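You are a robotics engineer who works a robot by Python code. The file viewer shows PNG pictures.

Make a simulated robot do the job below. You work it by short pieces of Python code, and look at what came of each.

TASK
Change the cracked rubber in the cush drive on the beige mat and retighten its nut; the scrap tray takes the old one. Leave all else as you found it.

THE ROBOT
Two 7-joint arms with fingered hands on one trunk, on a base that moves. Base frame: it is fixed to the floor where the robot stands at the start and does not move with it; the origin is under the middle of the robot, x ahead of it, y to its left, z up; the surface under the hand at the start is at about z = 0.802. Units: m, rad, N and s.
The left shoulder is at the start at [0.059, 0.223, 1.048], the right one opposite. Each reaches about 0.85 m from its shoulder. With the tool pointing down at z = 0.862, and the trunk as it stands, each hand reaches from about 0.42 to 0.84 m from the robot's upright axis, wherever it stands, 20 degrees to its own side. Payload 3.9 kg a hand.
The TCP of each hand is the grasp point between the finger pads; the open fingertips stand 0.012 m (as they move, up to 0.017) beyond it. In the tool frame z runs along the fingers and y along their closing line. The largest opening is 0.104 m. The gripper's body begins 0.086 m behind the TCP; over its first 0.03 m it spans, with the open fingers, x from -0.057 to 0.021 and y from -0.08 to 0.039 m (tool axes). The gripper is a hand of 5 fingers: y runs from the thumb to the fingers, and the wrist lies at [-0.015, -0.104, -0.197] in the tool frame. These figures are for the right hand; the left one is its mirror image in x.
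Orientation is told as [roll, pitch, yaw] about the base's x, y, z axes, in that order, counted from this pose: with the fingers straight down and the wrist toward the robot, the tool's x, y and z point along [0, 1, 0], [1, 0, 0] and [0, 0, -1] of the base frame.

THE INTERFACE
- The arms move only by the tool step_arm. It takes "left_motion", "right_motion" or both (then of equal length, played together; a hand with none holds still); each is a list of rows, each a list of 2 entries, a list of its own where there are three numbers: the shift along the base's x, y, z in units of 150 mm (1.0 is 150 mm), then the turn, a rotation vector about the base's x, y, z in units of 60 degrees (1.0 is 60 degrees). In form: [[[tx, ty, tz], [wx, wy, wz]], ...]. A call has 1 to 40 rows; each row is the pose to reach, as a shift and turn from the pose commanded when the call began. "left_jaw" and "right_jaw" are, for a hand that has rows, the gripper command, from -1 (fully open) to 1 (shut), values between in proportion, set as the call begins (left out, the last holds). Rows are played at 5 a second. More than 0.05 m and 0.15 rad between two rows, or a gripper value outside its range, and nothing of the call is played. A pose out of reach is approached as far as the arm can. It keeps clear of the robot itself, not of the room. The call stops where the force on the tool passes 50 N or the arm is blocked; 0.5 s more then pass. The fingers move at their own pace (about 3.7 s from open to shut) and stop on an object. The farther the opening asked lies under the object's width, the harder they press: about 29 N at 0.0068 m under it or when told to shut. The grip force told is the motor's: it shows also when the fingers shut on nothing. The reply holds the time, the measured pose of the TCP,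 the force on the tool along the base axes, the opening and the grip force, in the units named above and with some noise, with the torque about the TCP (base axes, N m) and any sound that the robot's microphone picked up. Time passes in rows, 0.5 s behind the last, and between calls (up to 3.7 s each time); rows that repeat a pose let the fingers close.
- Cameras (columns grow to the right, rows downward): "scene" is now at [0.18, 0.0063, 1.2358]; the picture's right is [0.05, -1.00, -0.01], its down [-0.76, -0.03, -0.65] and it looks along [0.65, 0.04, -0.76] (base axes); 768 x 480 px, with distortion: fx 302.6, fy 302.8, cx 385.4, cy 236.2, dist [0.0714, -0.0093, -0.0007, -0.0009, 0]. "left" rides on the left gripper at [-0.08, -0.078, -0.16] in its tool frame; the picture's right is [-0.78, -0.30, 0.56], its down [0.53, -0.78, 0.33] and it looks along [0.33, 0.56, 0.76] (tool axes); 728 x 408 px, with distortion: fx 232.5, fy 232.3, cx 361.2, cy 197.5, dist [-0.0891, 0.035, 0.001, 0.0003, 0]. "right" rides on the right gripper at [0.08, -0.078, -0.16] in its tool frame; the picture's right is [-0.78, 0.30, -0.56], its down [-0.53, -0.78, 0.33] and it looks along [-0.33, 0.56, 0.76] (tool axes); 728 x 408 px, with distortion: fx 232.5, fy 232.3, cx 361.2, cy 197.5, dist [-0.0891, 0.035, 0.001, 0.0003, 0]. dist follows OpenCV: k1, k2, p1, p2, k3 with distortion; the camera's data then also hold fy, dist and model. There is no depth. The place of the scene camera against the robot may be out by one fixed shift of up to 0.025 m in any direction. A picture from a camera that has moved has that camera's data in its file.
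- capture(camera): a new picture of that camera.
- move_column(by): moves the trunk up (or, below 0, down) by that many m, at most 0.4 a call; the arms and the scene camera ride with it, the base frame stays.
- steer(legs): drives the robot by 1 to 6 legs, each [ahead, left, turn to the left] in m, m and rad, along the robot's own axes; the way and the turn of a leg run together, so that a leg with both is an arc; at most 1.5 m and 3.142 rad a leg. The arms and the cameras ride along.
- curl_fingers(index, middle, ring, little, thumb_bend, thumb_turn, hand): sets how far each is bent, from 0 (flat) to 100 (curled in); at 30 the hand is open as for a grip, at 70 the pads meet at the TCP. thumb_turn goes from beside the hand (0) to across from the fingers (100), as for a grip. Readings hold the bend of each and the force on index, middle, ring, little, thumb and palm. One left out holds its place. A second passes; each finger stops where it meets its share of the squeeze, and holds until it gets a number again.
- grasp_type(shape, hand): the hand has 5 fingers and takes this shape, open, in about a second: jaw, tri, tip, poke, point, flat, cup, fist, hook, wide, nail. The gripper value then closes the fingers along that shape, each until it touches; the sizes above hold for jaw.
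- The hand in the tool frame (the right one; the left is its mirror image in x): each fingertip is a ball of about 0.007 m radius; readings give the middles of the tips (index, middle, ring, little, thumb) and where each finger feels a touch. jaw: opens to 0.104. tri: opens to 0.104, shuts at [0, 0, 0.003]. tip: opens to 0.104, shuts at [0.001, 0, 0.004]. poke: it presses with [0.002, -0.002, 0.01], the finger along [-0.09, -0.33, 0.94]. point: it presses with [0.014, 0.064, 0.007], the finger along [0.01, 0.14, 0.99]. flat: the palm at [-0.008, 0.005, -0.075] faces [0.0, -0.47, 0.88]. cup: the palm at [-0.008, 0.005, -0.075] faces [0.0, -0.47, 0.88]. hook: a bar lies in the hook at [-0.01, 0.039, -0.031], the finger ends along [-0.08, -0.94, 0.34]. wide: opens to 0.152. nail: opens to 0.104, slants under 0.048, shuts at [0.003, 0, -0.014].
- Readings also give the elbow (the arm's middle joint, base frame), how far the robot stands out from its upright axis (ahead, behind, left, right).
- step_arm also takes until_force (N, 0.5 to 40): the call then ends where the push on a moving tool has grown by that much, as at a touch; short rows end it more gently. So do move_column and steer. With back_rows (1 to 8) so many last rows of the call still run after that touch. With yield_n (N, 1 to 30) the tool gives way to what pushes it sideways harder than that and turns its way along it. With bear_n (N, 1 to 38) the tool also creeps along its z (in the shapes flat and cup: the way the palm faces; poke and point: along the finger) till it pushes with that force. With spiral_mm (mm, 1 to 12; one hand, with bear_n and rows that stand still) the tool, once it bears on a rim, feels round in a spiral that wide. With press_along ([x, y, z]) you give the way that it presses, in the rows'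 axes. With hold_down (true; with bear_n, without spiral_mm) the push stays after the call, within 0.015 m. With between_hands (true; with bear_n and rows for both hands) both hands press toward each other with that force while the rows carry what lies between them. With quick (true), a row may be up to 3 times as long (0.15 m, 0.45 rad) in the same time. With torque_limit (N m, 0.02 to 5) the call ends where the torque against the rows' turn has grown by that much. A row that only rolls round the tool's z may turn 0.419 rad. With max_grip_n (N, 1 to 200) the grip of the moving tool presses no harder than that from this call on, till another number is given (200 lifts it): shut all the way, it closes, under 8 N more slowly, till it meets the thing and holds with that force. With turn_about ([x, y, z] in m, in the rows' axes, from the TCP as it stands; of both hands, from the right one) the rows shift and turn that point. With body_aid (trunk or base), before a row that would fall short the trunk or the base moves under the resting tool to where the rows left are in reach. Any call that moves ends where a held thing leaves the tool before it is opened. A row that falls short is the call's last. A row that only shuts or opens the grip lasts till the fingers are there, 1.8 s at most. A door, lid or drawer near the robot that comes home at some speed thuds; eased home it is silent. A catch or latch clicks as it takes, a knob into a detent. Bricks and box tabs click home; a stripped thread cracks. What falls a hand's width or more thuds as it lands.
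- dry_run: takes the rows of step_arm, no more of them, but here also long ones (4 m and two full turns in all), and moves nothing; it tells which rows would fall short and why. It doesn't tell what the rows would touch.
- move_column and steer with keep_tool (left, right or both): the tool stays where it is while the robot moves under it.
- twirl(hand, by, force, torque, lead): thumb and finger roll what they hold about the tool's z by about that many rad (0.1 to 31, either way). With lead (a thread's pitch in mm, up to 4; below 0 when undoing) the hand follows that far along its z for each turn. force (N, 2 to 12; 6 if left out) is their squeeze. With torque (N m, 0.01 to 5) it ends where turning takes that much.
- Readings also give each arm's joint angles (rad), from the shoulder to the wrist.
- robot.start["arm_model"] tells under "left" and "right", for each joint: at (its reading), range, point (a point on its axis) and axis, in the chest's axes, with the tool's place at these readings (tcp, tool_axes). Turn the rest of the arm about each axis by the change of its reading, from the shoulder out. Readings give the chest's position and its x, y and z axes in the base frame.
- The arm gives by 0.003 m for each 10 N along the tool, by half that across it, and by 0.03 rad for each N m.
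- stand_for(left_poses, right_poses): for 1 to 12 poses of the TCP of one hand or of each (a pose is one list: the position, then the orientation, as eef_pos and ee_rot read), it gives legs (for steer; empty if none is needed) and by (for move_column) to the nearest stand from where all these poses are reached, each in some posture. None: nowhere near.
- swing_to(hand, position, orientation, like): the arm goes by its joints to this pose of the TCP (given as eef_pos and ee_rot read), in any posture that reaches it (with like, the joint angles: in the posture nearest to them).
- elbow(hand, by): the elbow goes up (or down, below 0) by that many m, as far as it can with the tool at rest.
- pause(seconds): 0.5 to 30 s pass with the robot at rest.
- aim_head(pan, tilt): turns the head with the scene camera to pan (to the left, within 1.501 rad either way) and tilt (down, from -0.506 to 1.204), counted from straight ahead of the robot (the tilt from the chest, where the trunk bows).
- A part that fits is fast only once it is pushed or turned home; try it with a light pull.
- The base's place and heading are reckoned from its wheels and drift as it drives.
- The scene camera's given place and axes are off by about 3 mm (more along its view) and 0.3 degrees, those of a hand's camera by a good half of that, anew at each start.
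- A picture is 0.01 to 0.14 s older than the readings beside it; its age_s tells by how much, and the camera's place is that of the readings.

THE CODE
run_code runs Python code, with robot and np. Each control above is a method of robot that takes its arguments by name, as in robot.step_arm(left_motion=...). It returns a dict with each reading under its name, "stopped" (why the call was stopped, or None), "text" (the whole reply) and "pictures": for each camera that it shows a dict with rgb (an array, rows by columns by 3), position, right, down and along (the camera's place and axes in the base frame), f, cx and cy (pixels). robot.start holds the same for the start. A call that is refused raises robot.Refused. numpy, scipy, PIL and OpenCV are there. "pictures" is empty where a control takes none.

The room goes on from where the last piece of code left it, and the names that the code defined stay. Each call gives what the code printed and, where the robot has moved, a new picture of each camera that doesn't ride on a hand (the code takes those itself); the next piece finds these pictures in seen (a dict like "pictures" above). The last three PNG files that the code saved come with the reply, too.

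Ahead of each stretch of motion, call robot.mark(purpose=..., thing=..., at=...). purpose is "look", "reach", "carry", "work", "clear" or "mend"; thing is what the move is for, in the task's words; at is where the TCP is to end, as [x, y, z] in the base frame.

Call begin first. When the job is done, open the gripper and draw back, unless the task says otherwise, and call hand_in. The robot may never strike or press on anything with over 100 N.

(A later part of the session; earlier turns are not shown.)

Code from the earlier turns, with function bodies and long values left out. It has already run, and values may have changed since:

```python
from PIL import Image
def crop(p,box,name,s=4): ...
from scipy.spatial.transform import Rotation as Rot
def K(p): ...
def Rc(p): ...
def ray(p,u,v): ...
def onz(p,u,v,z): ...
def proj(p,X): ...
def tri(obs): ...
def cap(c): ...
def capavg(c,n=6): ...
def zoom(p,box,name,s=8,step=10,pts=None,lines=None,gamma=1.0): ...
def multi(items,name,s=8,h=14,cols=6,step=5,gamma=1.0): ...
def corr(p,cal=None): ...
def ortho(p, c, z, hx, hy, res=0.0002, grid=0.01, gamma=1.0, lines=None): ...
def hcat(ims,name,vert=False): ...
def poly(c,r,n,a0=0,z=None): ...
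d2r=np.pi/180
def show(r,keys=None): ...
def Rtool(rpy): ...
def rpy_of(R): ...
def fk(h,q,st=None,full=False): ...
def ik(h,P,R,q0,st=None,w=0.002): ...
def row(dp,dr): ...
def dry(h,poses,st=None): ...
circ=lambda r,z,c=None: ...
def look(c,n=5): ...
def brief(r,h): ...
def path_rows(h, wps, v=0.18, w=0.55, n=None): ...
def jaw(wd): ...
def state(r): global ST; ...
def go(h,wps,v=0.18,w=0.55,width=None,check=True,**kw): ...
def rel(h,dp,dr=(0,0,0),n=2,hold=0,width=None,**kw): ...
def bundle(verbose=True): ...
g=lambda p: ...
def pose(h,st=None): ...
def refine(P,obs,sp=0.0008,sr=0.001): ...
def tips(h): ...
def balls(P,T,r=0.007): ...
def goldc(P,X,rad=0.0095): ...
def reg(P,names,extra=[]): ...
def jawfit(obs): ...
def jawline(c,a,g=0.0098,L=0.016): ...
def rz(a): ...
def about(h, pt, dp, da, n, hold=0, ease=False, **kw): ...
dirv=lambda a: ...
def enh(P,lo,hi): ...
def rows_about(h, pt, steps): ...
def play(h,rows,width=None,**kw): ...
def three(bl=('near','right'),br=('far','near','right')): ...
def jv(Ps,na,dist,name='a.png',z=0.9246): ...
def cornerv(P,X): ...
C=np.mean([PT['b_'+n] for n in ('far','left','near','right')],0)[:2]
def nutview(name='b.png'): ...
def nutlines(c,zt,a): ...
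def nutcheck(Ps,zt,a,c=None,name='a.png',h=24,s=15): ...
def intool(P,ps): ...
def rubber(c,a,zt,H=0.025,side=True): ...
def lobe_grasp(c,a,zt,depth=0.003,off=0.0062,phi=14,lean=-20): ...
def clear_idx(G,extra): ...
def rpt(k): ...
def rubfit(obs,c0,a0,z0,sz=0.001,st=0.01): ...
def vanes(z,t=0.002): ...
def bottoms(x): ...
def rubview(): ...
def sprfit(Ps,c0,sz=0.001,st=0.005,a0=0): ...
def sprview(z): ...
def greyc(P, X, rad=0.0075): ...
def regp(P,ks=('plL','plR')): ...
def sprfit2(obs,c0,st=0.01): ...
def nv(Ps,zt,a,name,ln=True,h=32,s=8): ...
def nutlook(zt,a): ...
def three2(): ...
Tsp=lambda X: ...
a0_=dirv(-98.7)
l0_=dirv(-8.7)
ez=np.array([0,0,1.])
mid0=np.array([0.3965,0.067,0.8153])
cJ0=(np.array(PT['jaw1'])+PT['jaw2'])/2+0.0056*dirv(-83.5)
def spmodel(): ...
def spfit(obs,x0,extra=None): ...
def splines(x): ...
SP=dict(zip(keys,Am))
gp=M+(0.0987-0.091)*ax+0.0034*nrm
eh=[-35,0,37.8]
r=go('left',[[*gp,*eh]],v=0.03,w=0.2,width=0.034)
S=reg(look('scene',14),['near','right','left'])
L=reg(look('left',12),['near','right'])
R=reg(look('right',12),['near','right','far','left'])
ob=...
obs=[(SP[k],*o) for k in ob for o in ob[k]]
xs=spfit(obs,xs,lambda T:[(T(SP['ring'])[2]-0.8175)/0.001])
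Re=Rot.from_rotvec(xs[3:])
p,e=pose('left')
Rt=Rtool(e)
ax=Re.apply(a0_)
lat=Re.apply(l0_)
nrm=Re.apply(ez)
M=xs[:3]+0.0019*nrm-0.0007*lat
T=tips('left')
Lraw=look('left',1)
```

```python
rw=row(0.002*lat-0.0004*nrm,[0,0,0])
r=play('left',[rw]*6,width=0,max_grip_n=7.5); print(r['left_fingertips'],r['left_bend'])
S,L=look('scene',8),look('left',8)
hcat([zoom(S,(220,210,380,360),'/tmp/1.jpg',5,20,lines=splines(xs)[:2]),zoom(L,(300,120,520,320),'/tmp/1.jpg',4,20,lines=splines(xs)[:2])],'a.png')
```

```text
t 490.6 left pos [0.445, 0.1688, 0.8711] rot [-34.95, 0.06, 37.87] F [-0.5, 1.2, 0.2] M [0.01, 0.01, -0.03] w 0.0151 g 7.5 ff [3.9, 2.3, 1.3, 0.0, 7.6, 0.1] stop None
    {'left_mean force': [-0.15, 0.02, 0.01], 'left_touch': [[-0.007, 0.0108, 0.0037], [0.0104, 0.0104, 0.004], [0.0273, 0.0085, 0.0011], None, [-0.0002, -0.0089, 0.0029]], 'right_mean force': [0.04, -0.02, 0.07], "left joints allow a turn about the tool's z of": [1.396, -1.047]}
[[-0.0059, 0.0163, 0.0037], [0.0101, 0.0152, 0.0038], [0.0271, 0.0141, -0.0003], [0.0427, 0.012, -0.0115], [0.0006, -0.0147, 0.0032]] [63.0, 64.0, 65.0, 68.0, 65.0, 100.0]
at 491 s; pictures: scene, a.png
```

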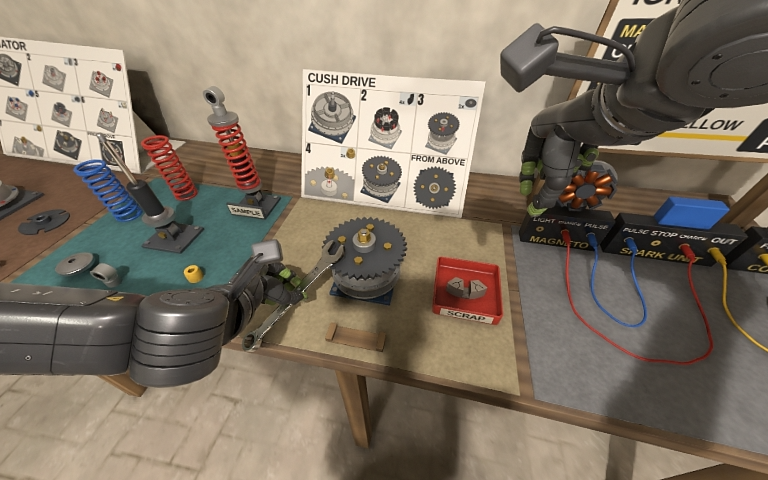

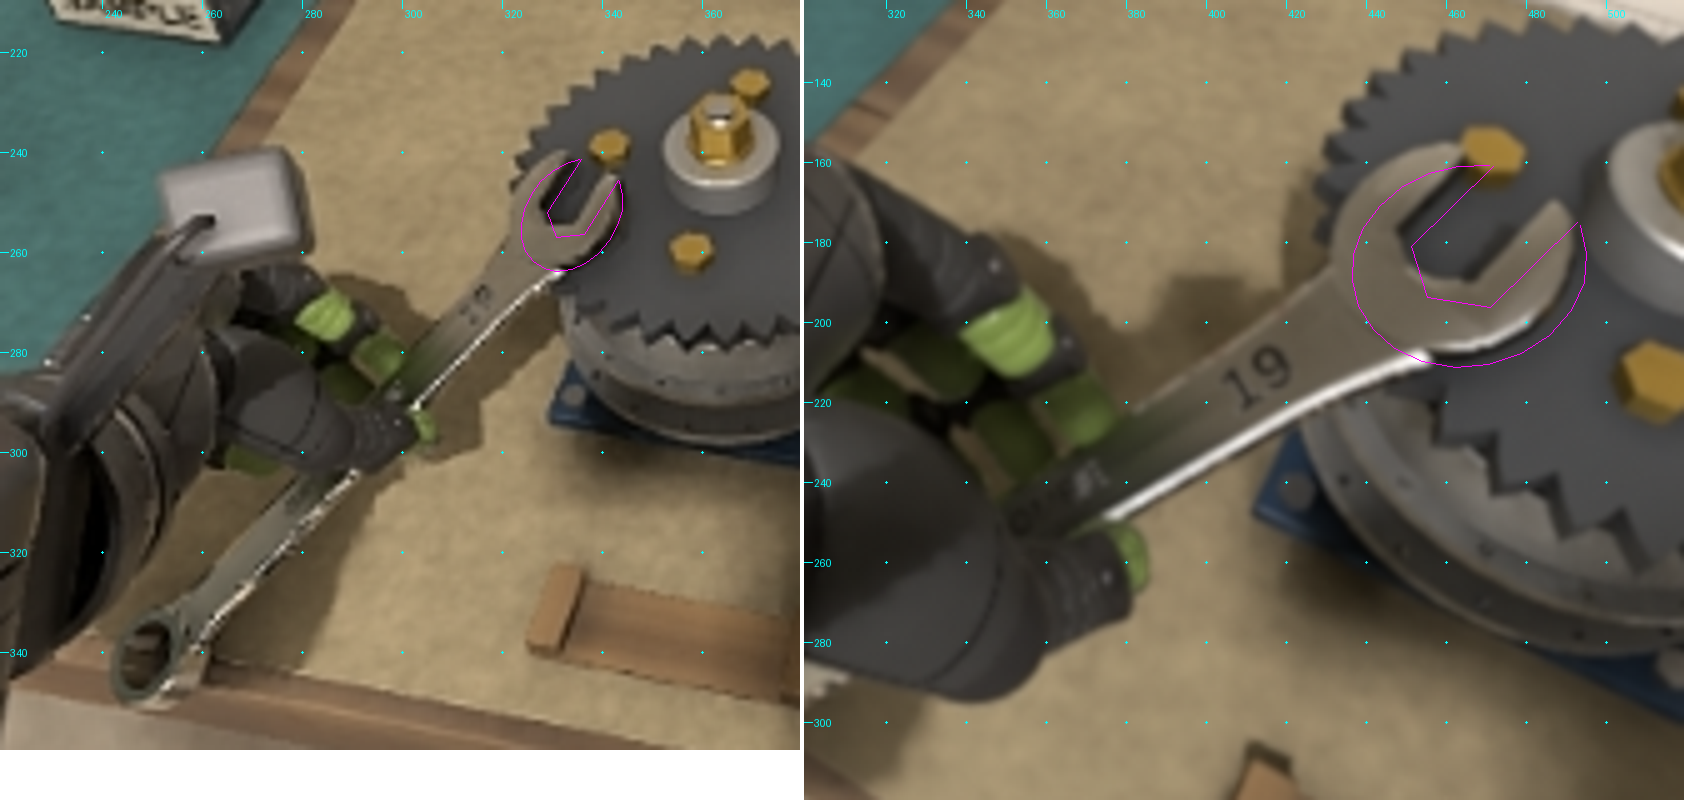

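```python
cj=Re.apply(cJ0-mid0)+xs[:3]+0.003*lat
lev=np.cross(nrm,ez); lev=lev/np.linalg.norm(lev)
steps=[([0,0,0],[0,0,0]),([0,0,0.001],lev*0.5),([0,0,0.004],lev*2.5),([0.001,-0.001,0.007],lev*5),([0.001,-0.001,0.008],lev*6)]
rows=rows_about('left',cj,steps)
robot.mark(purpose='mend',thing='spanner',at=(pose('left')[0]+np.array(rows[-1][0])*0.15).tolist())
Lb=L
r=play('left',rows,max_grip_n=13); print(r['left_fingertips'],r['left_bend'])
S,L=look('scene',8),look('left',8)
hcat([zoom(Lb,(300,120,520,320),'/tmp/1.jpg',4,20),zoom(L,(300,120,520,320),'/tmp/1.jpg',4,20)],'a.png')
```

```text
t 492.1 left pos [0.443, 0.1706, 0.8868] rot [-28.88, -0.11, 37.87] F [-0.2, 0.1, -1.5] M [0.04, 0.0, 0.01] w 0.0144 g 12.9 ff [6.7, 3.5, 1.4, 0.0, 11.5, 0.1] stop None
    {'left_touch': [[-0.0055, 0.0115, 0.0045], [0.0111, 0.0095, 0.0041], [0.0272, 0.0087, 0.0007], None, [-0.0008, -0.0089, 0.0037]], "left joints allow a turn about the tool's z of": [6.283, -0.873]}
[[-0.0059, 0.0163, 0.0037], [0.0101, 0.0152, 0.0038], [0.028, 0.0144, -0.0002], [0.0427, 0.012, -0.0115], [-0.0012, -0.0138, 0.0033]] [63.0, 64.0, 66.0, 68.0, 65.0, 100.0]
at 492 s; pictures: scene, a.png
```

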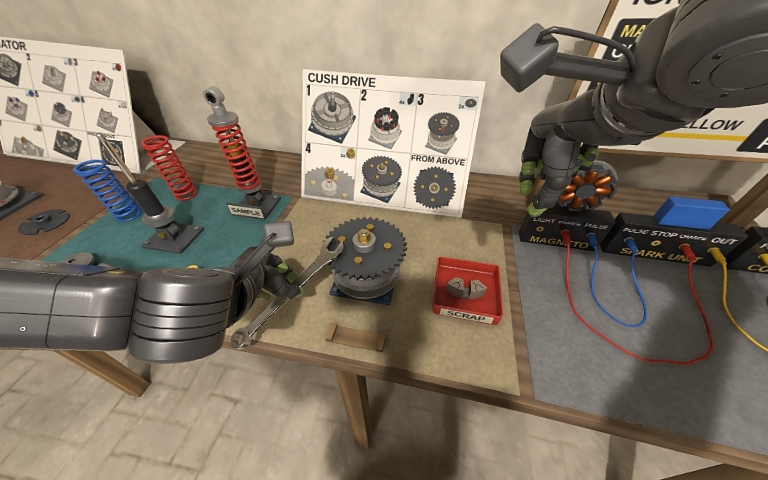

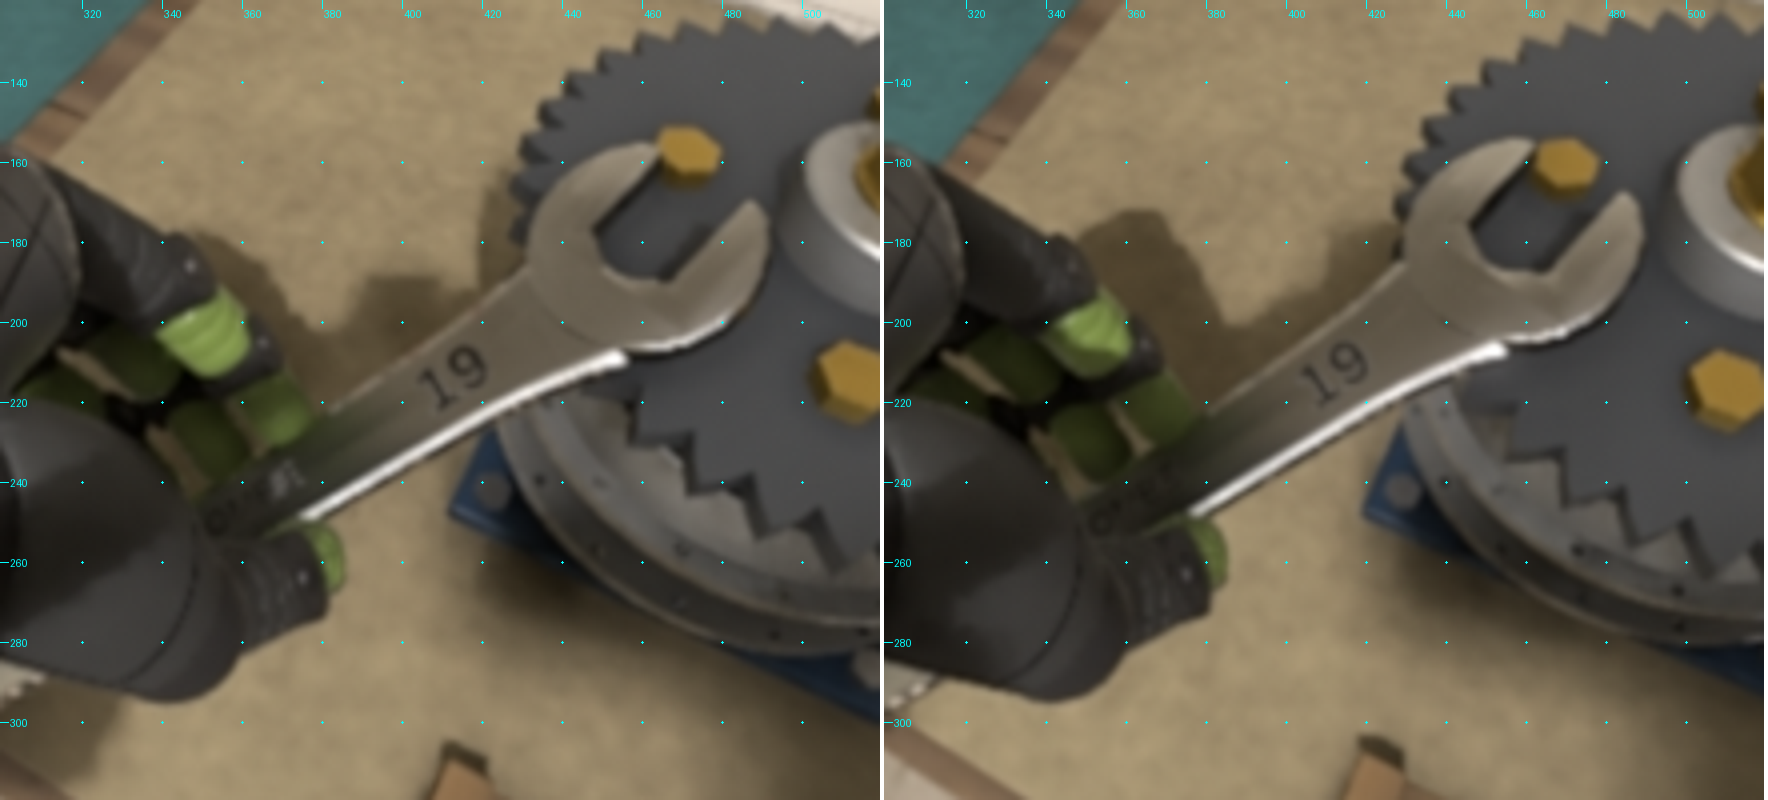

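```python
p,e=pose('left'); Rt=Rtool(e)
obs=[(SP['jaw1'],L,445.3,176),(SP['jaw2'],L,464,188),(SP['jaw3'],L,462.7,155),(SP['jaw4'],L,484.5,166.5),(SP['nine'],L,413.5,209)]
def ext(T):
    m=Rt.T@(T(mid0+0.0019*ez-0.0007*l0_)-p); n_=Rt.T@(T(mid0+ez)-T(mid0))
    return [(m[0]-0.010)/0.003,(m[1]-0.000)/0.001,(m[2]-0.0035)/0.0005,n_[1]/0.02]
xs2=spfit(obs,np.r_[p,(Rot.from_rotvec(lev*6*d2r)*Re).as_rotvec()],ext)
Re2=Rot.from_rotvec(xs2[3:]); cj=Re2.apply(cJ0-mid0)+xs2[:3]; print(cj)
Rtot=Rot.from_euler('z',-33+83.5,degrees=True)*Re2.inv(); wv=Rtot.as_rotvec()/d2r
P0=cj; P2=np.r_[C,0.9255]+0.031*dirv(147); P1=np.r_[C,0.929]+0.05*dirv(147)
steps=[]
for i in range(1,11):
    s=i/10; s=s-0.6*np.sin(2*np.pi*s)/(2*np.pi)
    steps.append(((1-s)**2*P0+2*s*(1-s)*P1+s*s*P2-P0,wv*min(1,s*1.08)))
rows=rows_about('left',cj,steps); d=robot.dry_run(left_motion=rows); print(wv,d['text'][:200])
if 'every row' in d['text']:
    robot.mark(purpose='carry',thing='spanner',at=(pose('left')[0]+np.array(rows[-1][0])*0.15).tolist())
    r=play('left',rows); print(r['left_fingertips'],r['left_joint angles'])
    S,L,R=reg(look('scene',12),['near','right']),reg(look('left',12),['near','right','far']),reg(look('right',12),['near','right','far'])
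    jv((S,L,R),147,0.031,z=0.9255)
    zoom(L,(380,90,580,260),'b.png',5,10)
```

```text
mid [0.438  0.1762 0.8776] heading -46.98118331182505 slope 25.279039922043655 normal [-0.263  0.338  0.904] [ 0.  -0.9  0.6  0.4  0.1  0.2 -0.5  0.2 -0.3  0.   0.2 -0.1  0.1  0.1]
[0.49804824 0.1131201  0.92452248]
[20.13940931 15.42961803 -0.70770257] every row is in reach
left fingertips at the last pose, as now bent (base frame): [[0.463, 0.148, 0.923], [0.452, 0.161, 0.922], [0.441, 0.174, 0.925], [0.43, 0.186, 0.936], [0.436, 0.134, 0.924]]
t 494.4 left pos [0.4467, 0.1434, 0.9273] rot [-3.61, 0.0, 37.07] F [0.1, -0.2, -0.7] M [-0.01, 0.01, -0.02] w 0.0084 g 0.1 ff [0.0, 0.0, 0.1, 0.0, 0.0, 0.1] stop stopped in row 10 (left hand): the held thing left the tool; the commanded pose is now the measured one
    {"left joints allow a turn about the tool's z of": [4.712, -1.047], 'stopped in row 10 (left hand)': 'the held thing left the tool; the commanded pose is now the measured one'}
[[-0.006, 0.0108, 0.003], [0.0104, 0.0107, 0.0039], [0.0269, 0.0113, -0.0001], [0.0427, 0.0097, -0.012], [-0.0001, -0.0072, 0.002]] [2.0, 0.602, -1.901, 2.168, 1.162, -1.642, 2.224]
[array([357.4, 258.7]), array([386.8, 244.6])]
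refine [ 0.     -0.0005 -0.0001 -0.0005 -0.     -0.0002] [ 0.4  0.3 -0.3 -0.3]
[array([476.9, 209.9]), array([554.7, 169.1]), array([502.5, 118.5])]
refine [ 0.001   0.0008  0.0006 -0.0002 -0.0008  0.0039] [ 1.2  0.8  0.  -1.  -1.4  0.2]
[array([138.5, 151.3]), array([198.9, 155. ]), array([198.4, 116.5])]
refine [ 0.0014 -0.0009 -0.0002 -0.0009 -0.0014  0.0008] [ 0.5  0.7  0.4 -0.5 -0.9 -0.4]
at 495 s; pictures: scene, a.png, b.png
```

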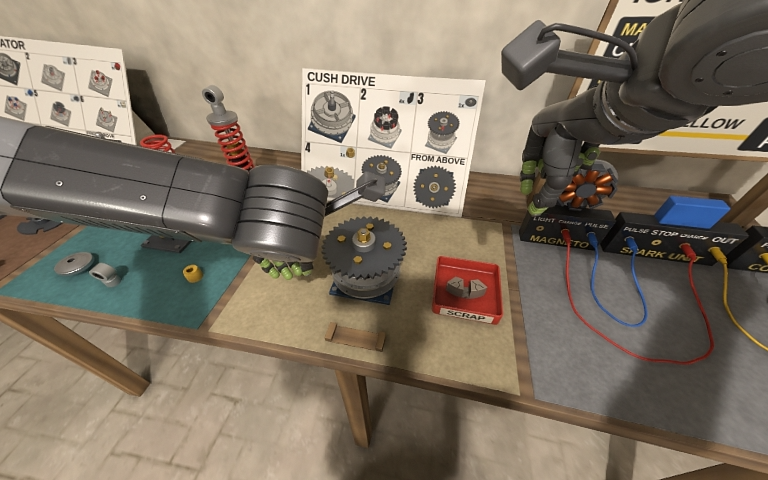

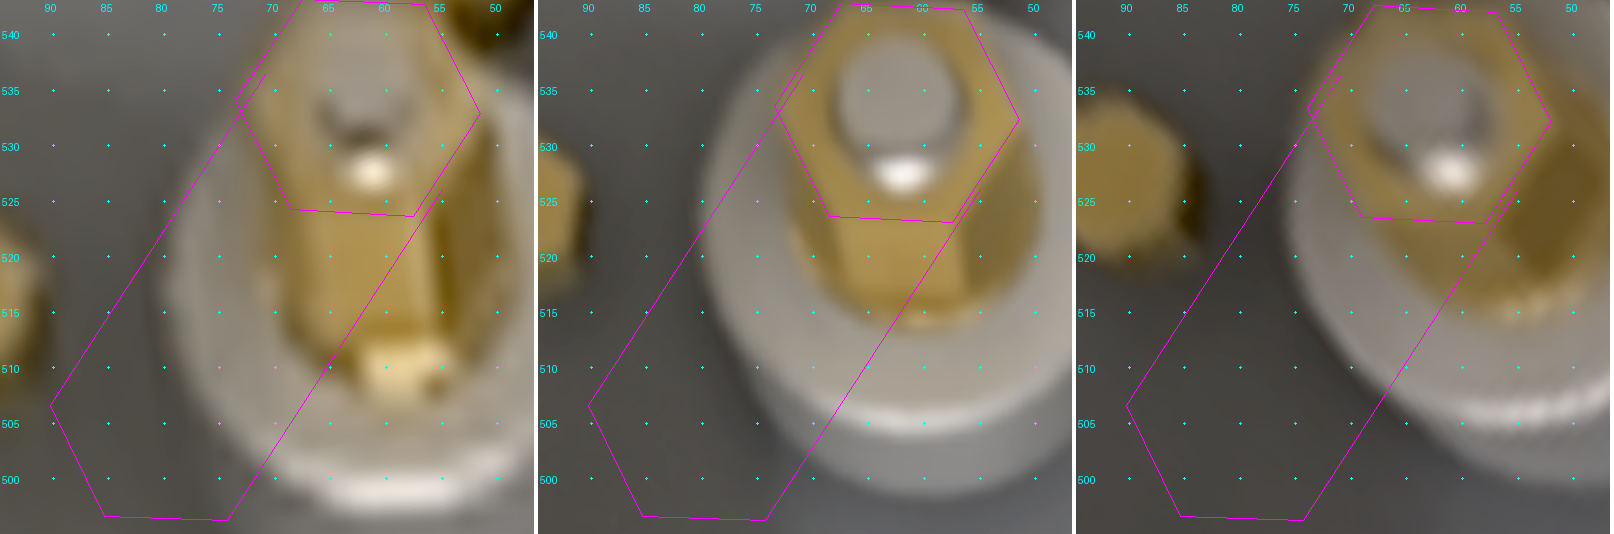

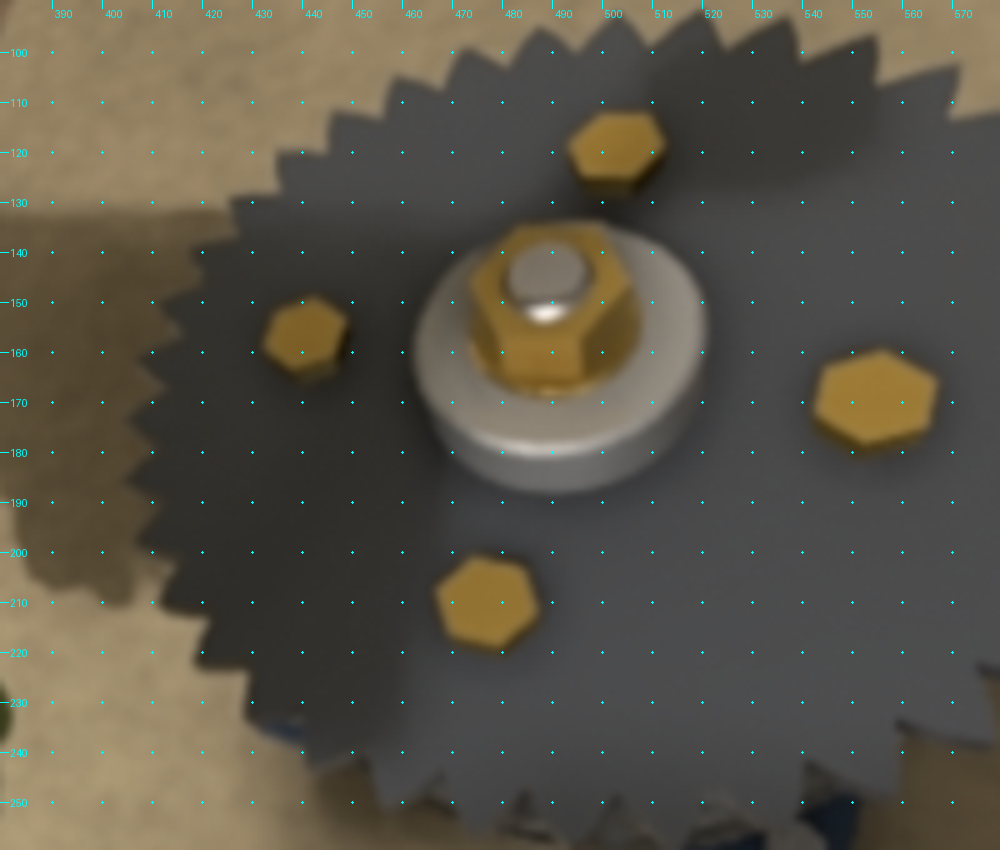

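```python
print(r['text'][-900:])
r=robot.pause(seconds=1.5); state(r); brief(r,'left'); print([l for l in r['text'].split('\n') if 'sound' in l.lower() or 'thud' in l.lower()])
S,L,R=look('scene',6),look('left',6),look('right',6)
Image.fromarray(S['rgb']).resize((1536,960),Image.BICUBIC).save('s.png'); Image.fromarray(L['rgb']).resize((1456,816),Image.BICUBIC).save('l.png'); Image.fromarray(R['rgb']).resize((1456,816),Image.BICUBIC).save('r.png')
```

```text
0.02, 0.02]
right_width: 0.027
right_gripper_force: 0.1
right_shape: tip
right_bend: [60.0, 93.0, 95.0, 97.0, 60.0, 100.0]
right_finger forces: [0.0, 0.1, 0.0, 0.1, 0.1, 0.1]
right_fingertips: [[-0.0002, 0.0194, 0.0042], [-0.0084, -0.0034, -0.0479], [-0.0244, -0.0078, -0.0549], [-0.037, -0.007, -0.0621], [0.0004, -0.0202, 0.0031]]
right_joint angles: [2.084, 0.845, -1.529, 2.084, -1.77, 1.525, -1.895]
right_elbow: [0.2508, -0.4551, 1.2077]
left joints allow a turn about the tool's z of: [4.712, -1.047]
trunk travel left (down, up): [-0.231, 0.16]
robot x, y, heading: [-0.0011, -0.0012, -0.0]
stands out: [0.504, 0.402, 0.464, 0.52]
chest position: [-0.0013, -0.0003, 1.1164]
chest axes: [[0.9955, 0.0, -0.0946], [0.0, 1.0, 0.0003], [0.0946, -0.0003, 0.9955]]
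head pan, tilt: [0.051, 0.684]
stopped in row 10 (left hand): the held thing left the tool; the commanded pose is now the measured one
t 496.9 left pos [0.4467, 0.1435, 0.9271] rot [-3.55, -0.17, 37.3] F [-0.3, -0.3, 0.4] M [0.0, 0.0, 0.02] w 0.0002 g 2.8 ff [0.1, 0.0, 0.1, 0.1, 0.0, 0.0] stop None
    {'left_mean force': [0.06, 0.01, -0.06], 'right_mean force': [0.02, 0.01, -0.02]}
[]
at 497 s; pictures: scene, s.png, l.png, r.png
```

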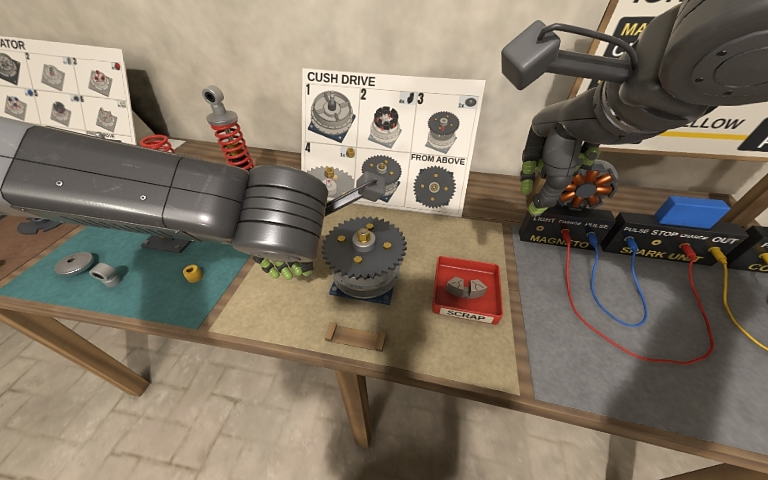

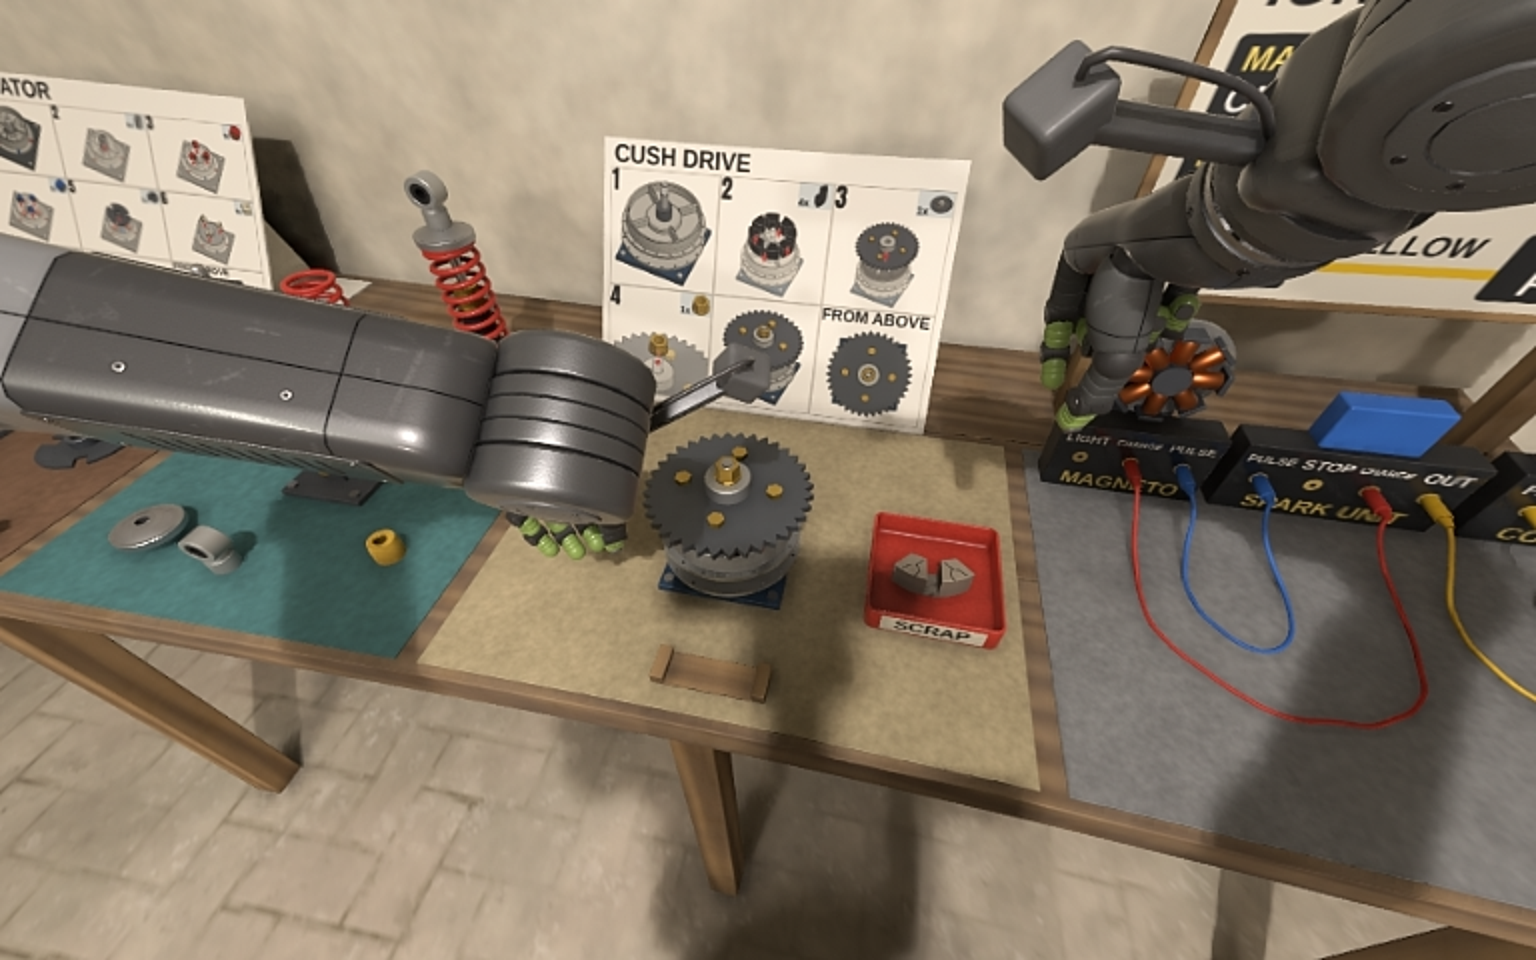

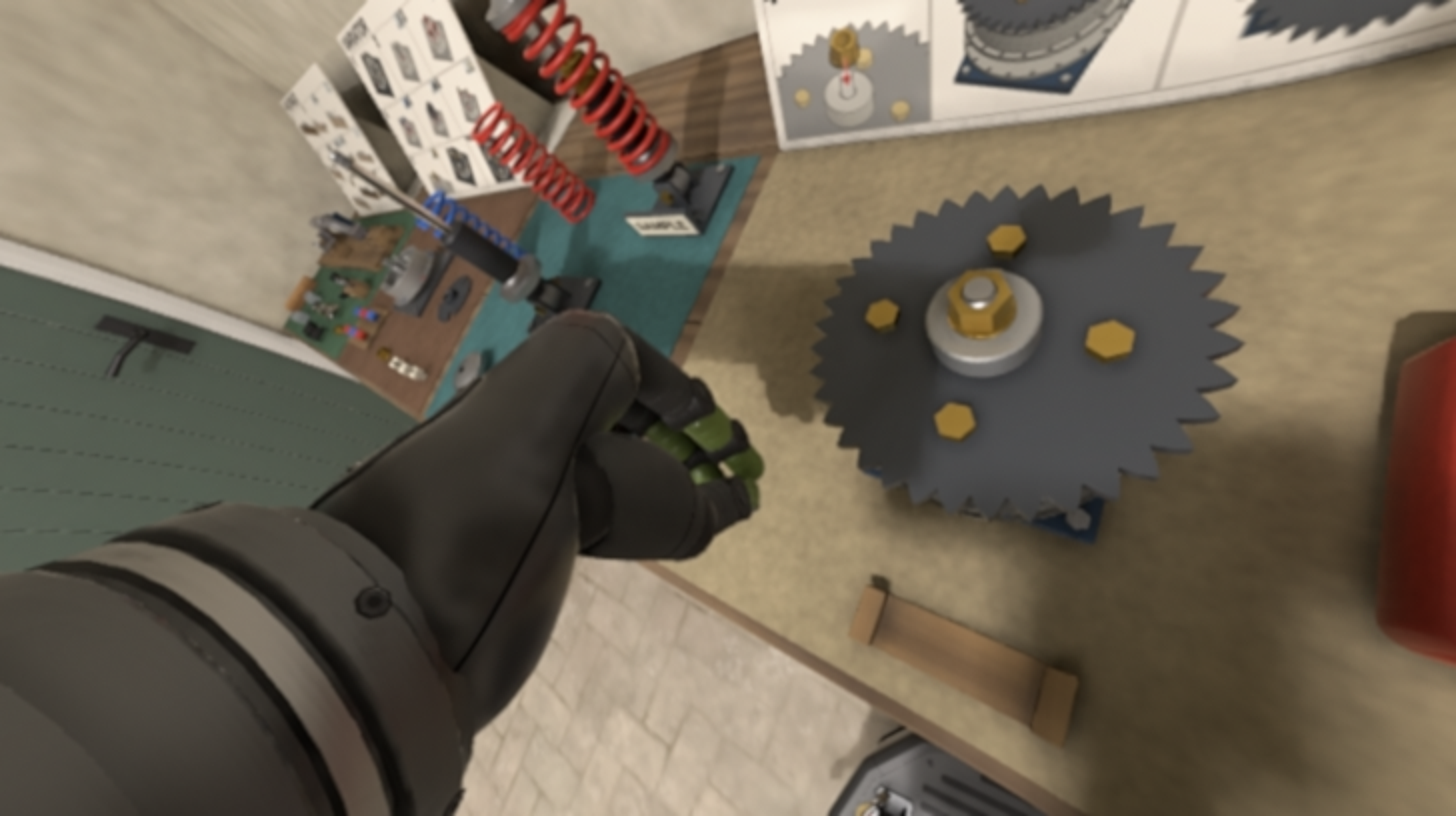

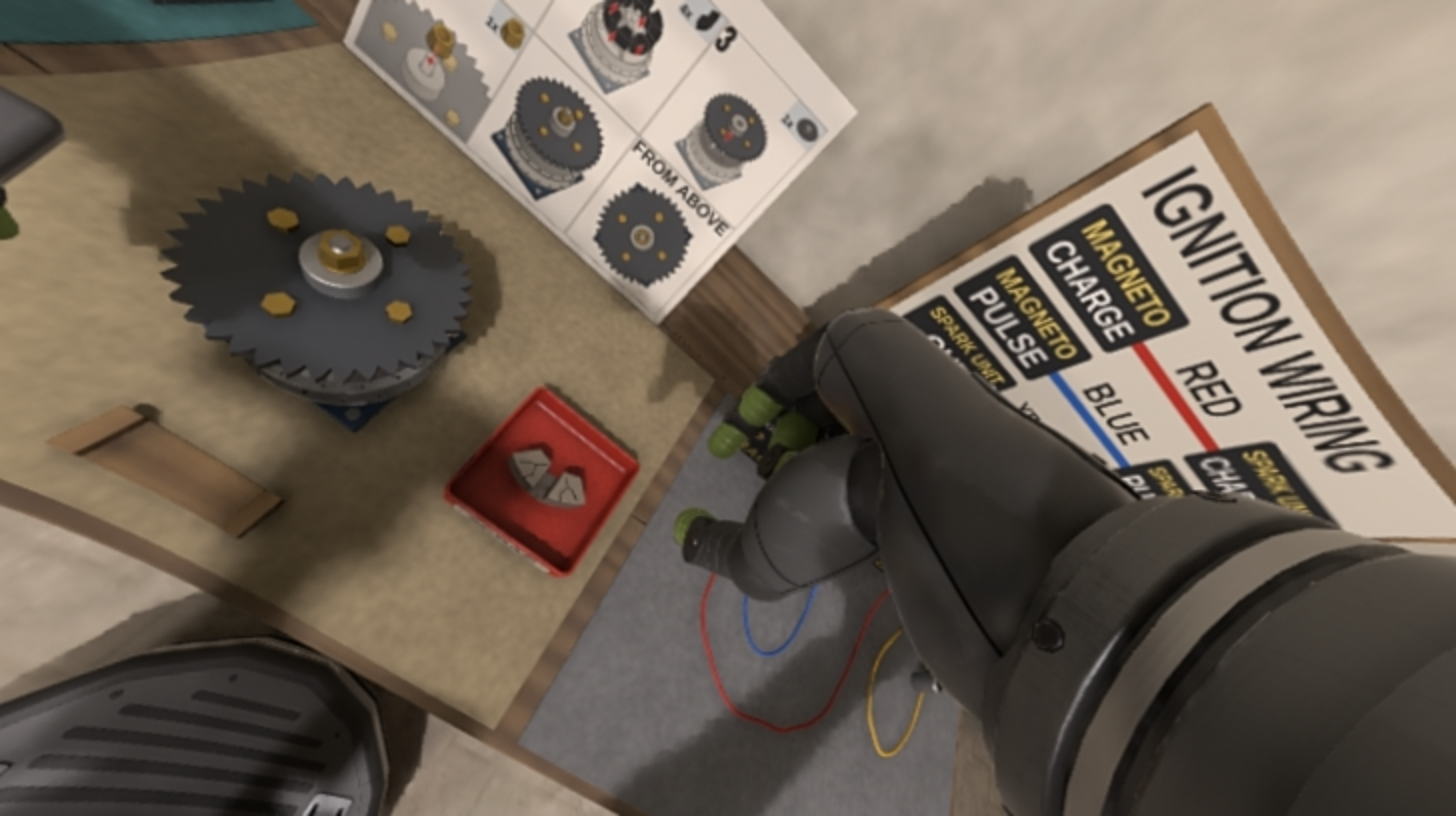

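```python
robot.mark(purpose='mend',thing='spanner',at=pose('left')[0].tolist())
r=robot.aim_head(pan=0.75,tilt=1.1); state(r)
S=look('scene',6); Image.fromarray(S['rgb']).resize((1536,960),Image.BICUBIC).save('s.png')
print(robot.start['arm_model']['left']); print({k:v for k,v in robot.start.items() if k not in('pictures','arm_model','text') and not k.startswith(('left_','right_'))})
```

```text
{'at': [1.57132, 0.99763, -0.49794, 1.92667, 1.27479, -2.01114, 0.6339], 'range': [[-1.15192, 2.96706], [-0.40143, 2.56563], [-2.56563, 2.56563], [0.03491, 2.51327], [-2.86234, 2.86234], [-2.00713, 2.00713], [-3.00197, 3.00197]], 'point': [[0.038, 0.1528, 0.0005], [0.038, 0.2223, 0.0005], [0.0913, 0.3049, 0.0007], [0.2236, 0.4924, 0.0187], [0.2545, 0.4545, 0.1046], [0.2926, 0.3442, 0.2739], [0.3329, 0.3443, 0.2364]], 'axis': [[0.0001, -1.0, -0.0007], [-0.0022, -0.0007, 1.0], [-0.5422, -0.8402, -0.0018], [0.7393, -0.4761, -0.4762], [-0.1853, 0.536, -0.8236], [-0.4036, -0.8057, -0.4336], [-0.7315, -0.0005, 0.6818]], 'slides': [False, False, False, False, False, False, False], 'tcp': [0.4298, 0.3293, 0.0978], 'tool_axes': [[-0.0004, 1.0, 0.0003], [0.9848, 0.0003, 0.1739], [0.1739, 0.0004, -0.9848]]}
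{'stopped': None, 'time_s': 0.0, 'trunk travel left (down, up)': [-0.172, 0.219], 'robot x, y, heading': [-0.0011, -0.0012, -0.0], 'stands out': [0.54, 0.425, 0.574, 0.494], 'chest position': [0.0222, 0.0, 1.0536], 'chest axes': [[0.985, -0.0001, -0.1725], [0.0, 1.0, -0.0007], [0.1725, 0.0007, 0.985]], 'head pan, tilt': [0.051, 0.684]}
at 498 s; pictures: scene, s.png
```

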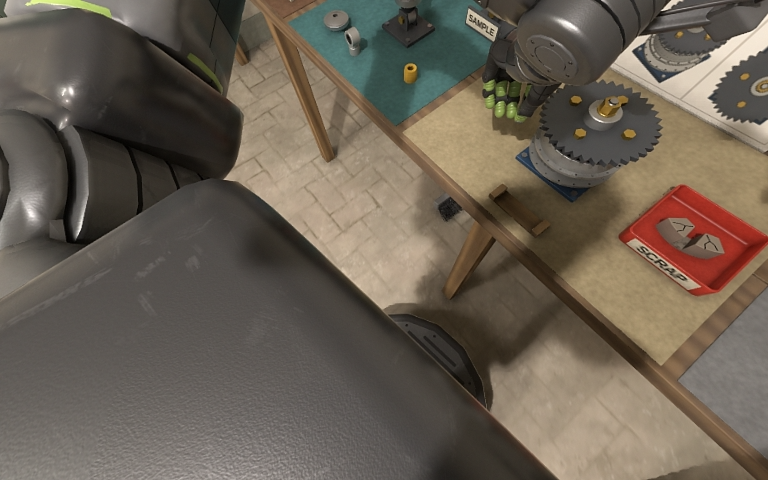

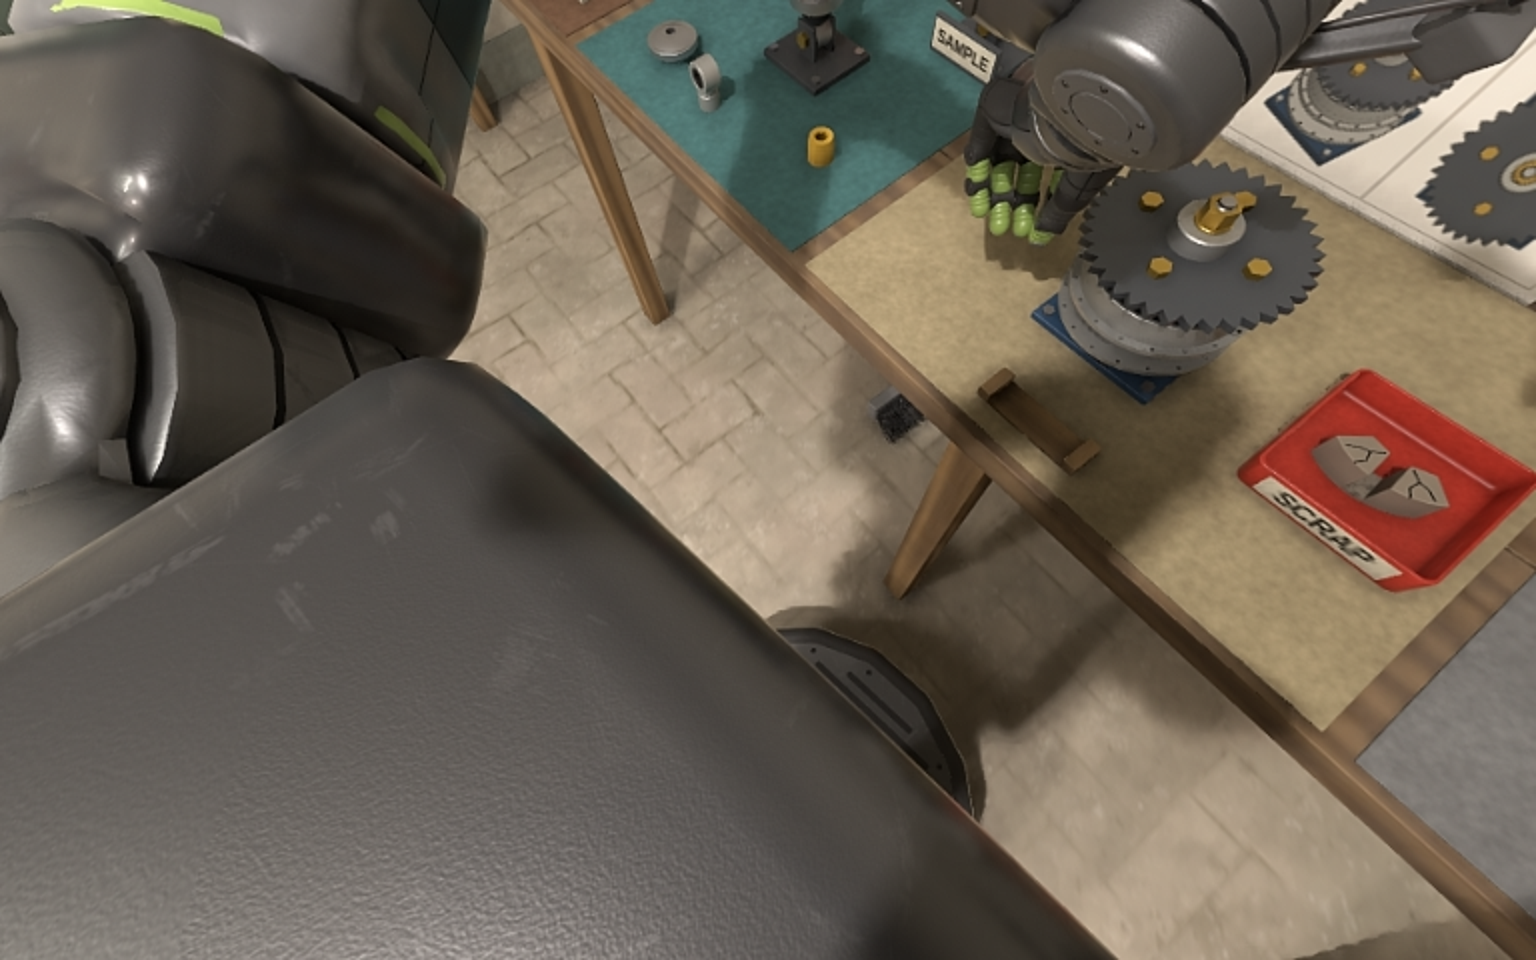

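```python
S=look('scene',12); L=look('left',8); R=look('right',8)
zoom(S,(415,175,485,245),'a.png',14,10,gamma=0.7)
hcat([ortho(q,[0.25,0.35],0.0,0.6,0.6,0.002,0.1) for q in (S,L,R)],'b.png')
print(S['position'],[onz(S,449,208,z).round(3) for z in (0.8,0.75,0.7,0.4,0)])
```

```text
[0.0947708  0.04675824 1.26604981] [array([0.33 , 0.157, 0.8  ]), array([0.355, 0.169, 0.75 ]), array([0.38, 0.18, 0.7 ]), array([0.532, 0.251, 0.4  ]), array([0.733, 0.346, 0.   ])]
at 498 s; pictures: a.png, b.png
```

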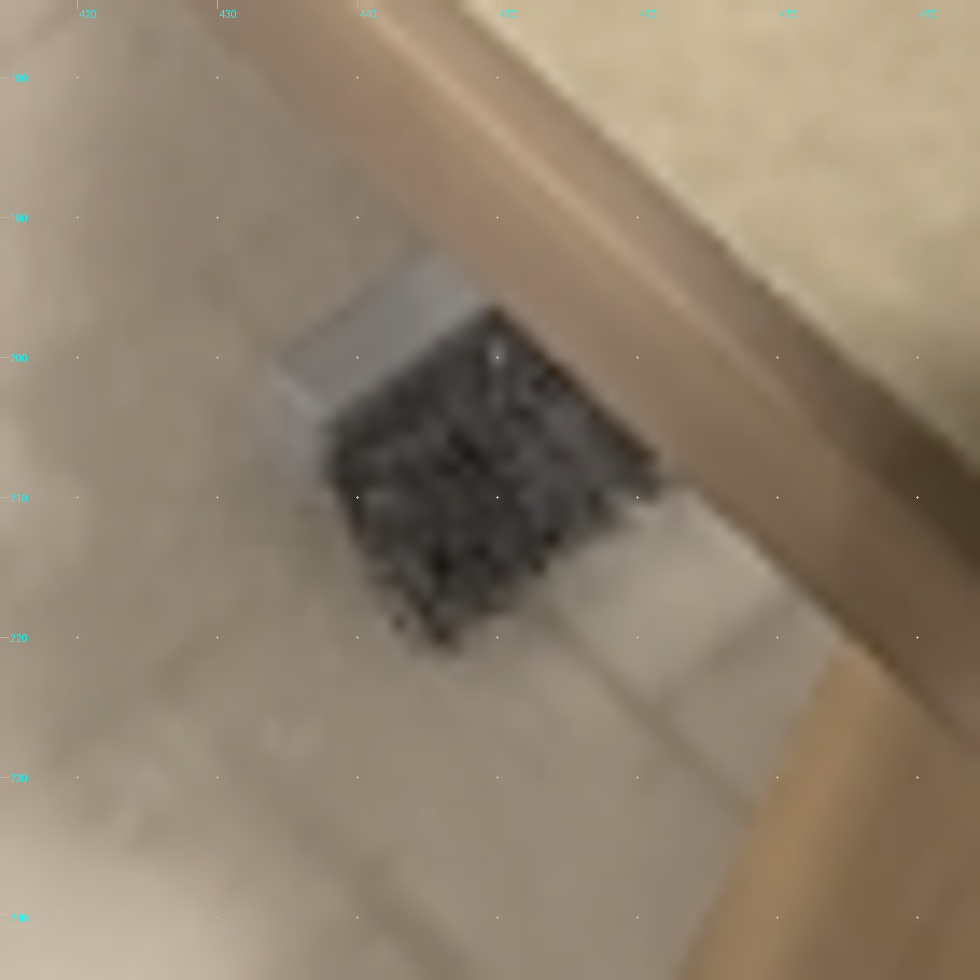

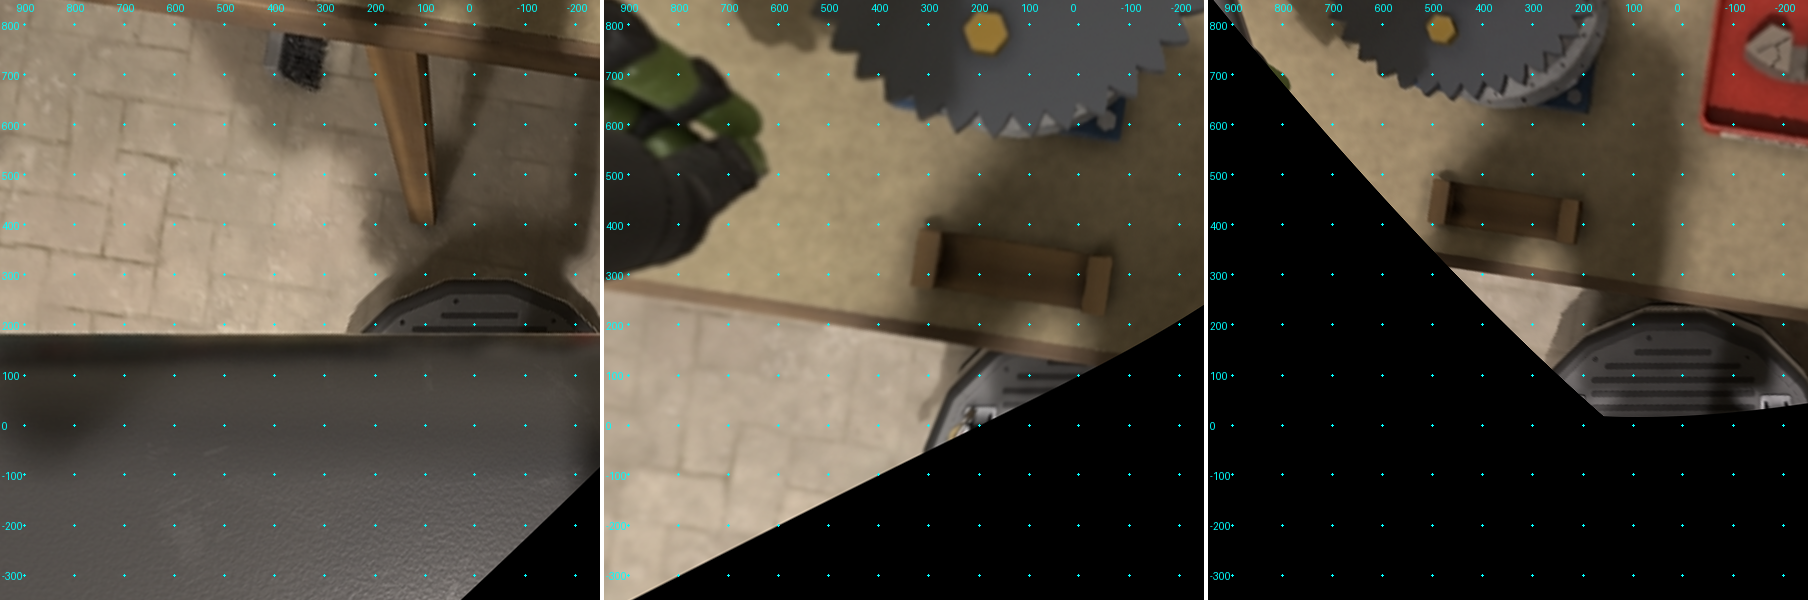

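```python
L=look('left',14)
hcat([zoom(L,(405,360,505,408),'/tmp/1.jpg',11,10,gamma=0.7),zoom(R,(130,360,200,408),'/tmp/1.jpg',11,10,gamma=0.7)],'a.png')
print([onz(L,436,402,z).round(3) for z in (0.4,0.3,0.25,0.2,0.1,0)])
for pz in (0.30,0.25,0.2,0.1,0.02):
    for ee in ([0,0,0],[0,0.5,0],[0,0.9,0]):
        try:
            q=robot.stand_for(left_poses=[[0.25,0.35,pz,*ee]]); print(pz,ee,q['text'][:160].replace('\n',' | '))
        except Exception as ex: print(ex)
```

```text
[array([0.157, 0.163, 0.4  ]), array([0.118, 0.181, 0.3  ]), array([0.099, 0.19 , 0.25 ]), array([0.079, 0.198, 0.2  ]), array([0.04 , 0.216, 0.1  ]), array([0.002, 0.233, 0.   ])]
0.3 [0, 0, 0] legs: [] | by: -0.2
0.3 [0, 0.5, 0] legs: [] | by: -0.2
0.3 [0, 0.9, 0] legs: [] | by: -0.2
0.25 [0, 0, 0] legs: [] | by: -0.2
0.25 [0, 0.5, 0] legs: [] | by: -0.2
0.25 [0, 0.9, 0] legs: [] | by: -0.2
0.2 [0, 0, 0] legs: [] | by: -0.2
0.2 [0, 0.5, 0] legs: [] | by: -0.2
0.2 [0, 0.9, 0] legs: [[0.075, 0.0, 0.0]] | by: -0.2
0.1 [0, 0, 0] legs: [[0.0, 0.075, 0.0]] | by: -0.2
0.1 [0, 0.5, 0] legs: [[0.075, 0.075, 0.0]] | by: -0.2
0.1 [0, 0.9, 0] legs: [[0.075, 0.075, 0.0]] | by: -0.2
0.02 [0, 0, 0] legs: None | by: None
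0.02 [0, 0.5, 0] legs: None | by: None
0.02 [0, 0.9, 0] legs: None | by: None
at 498 s; pictures: scene, a.png
```

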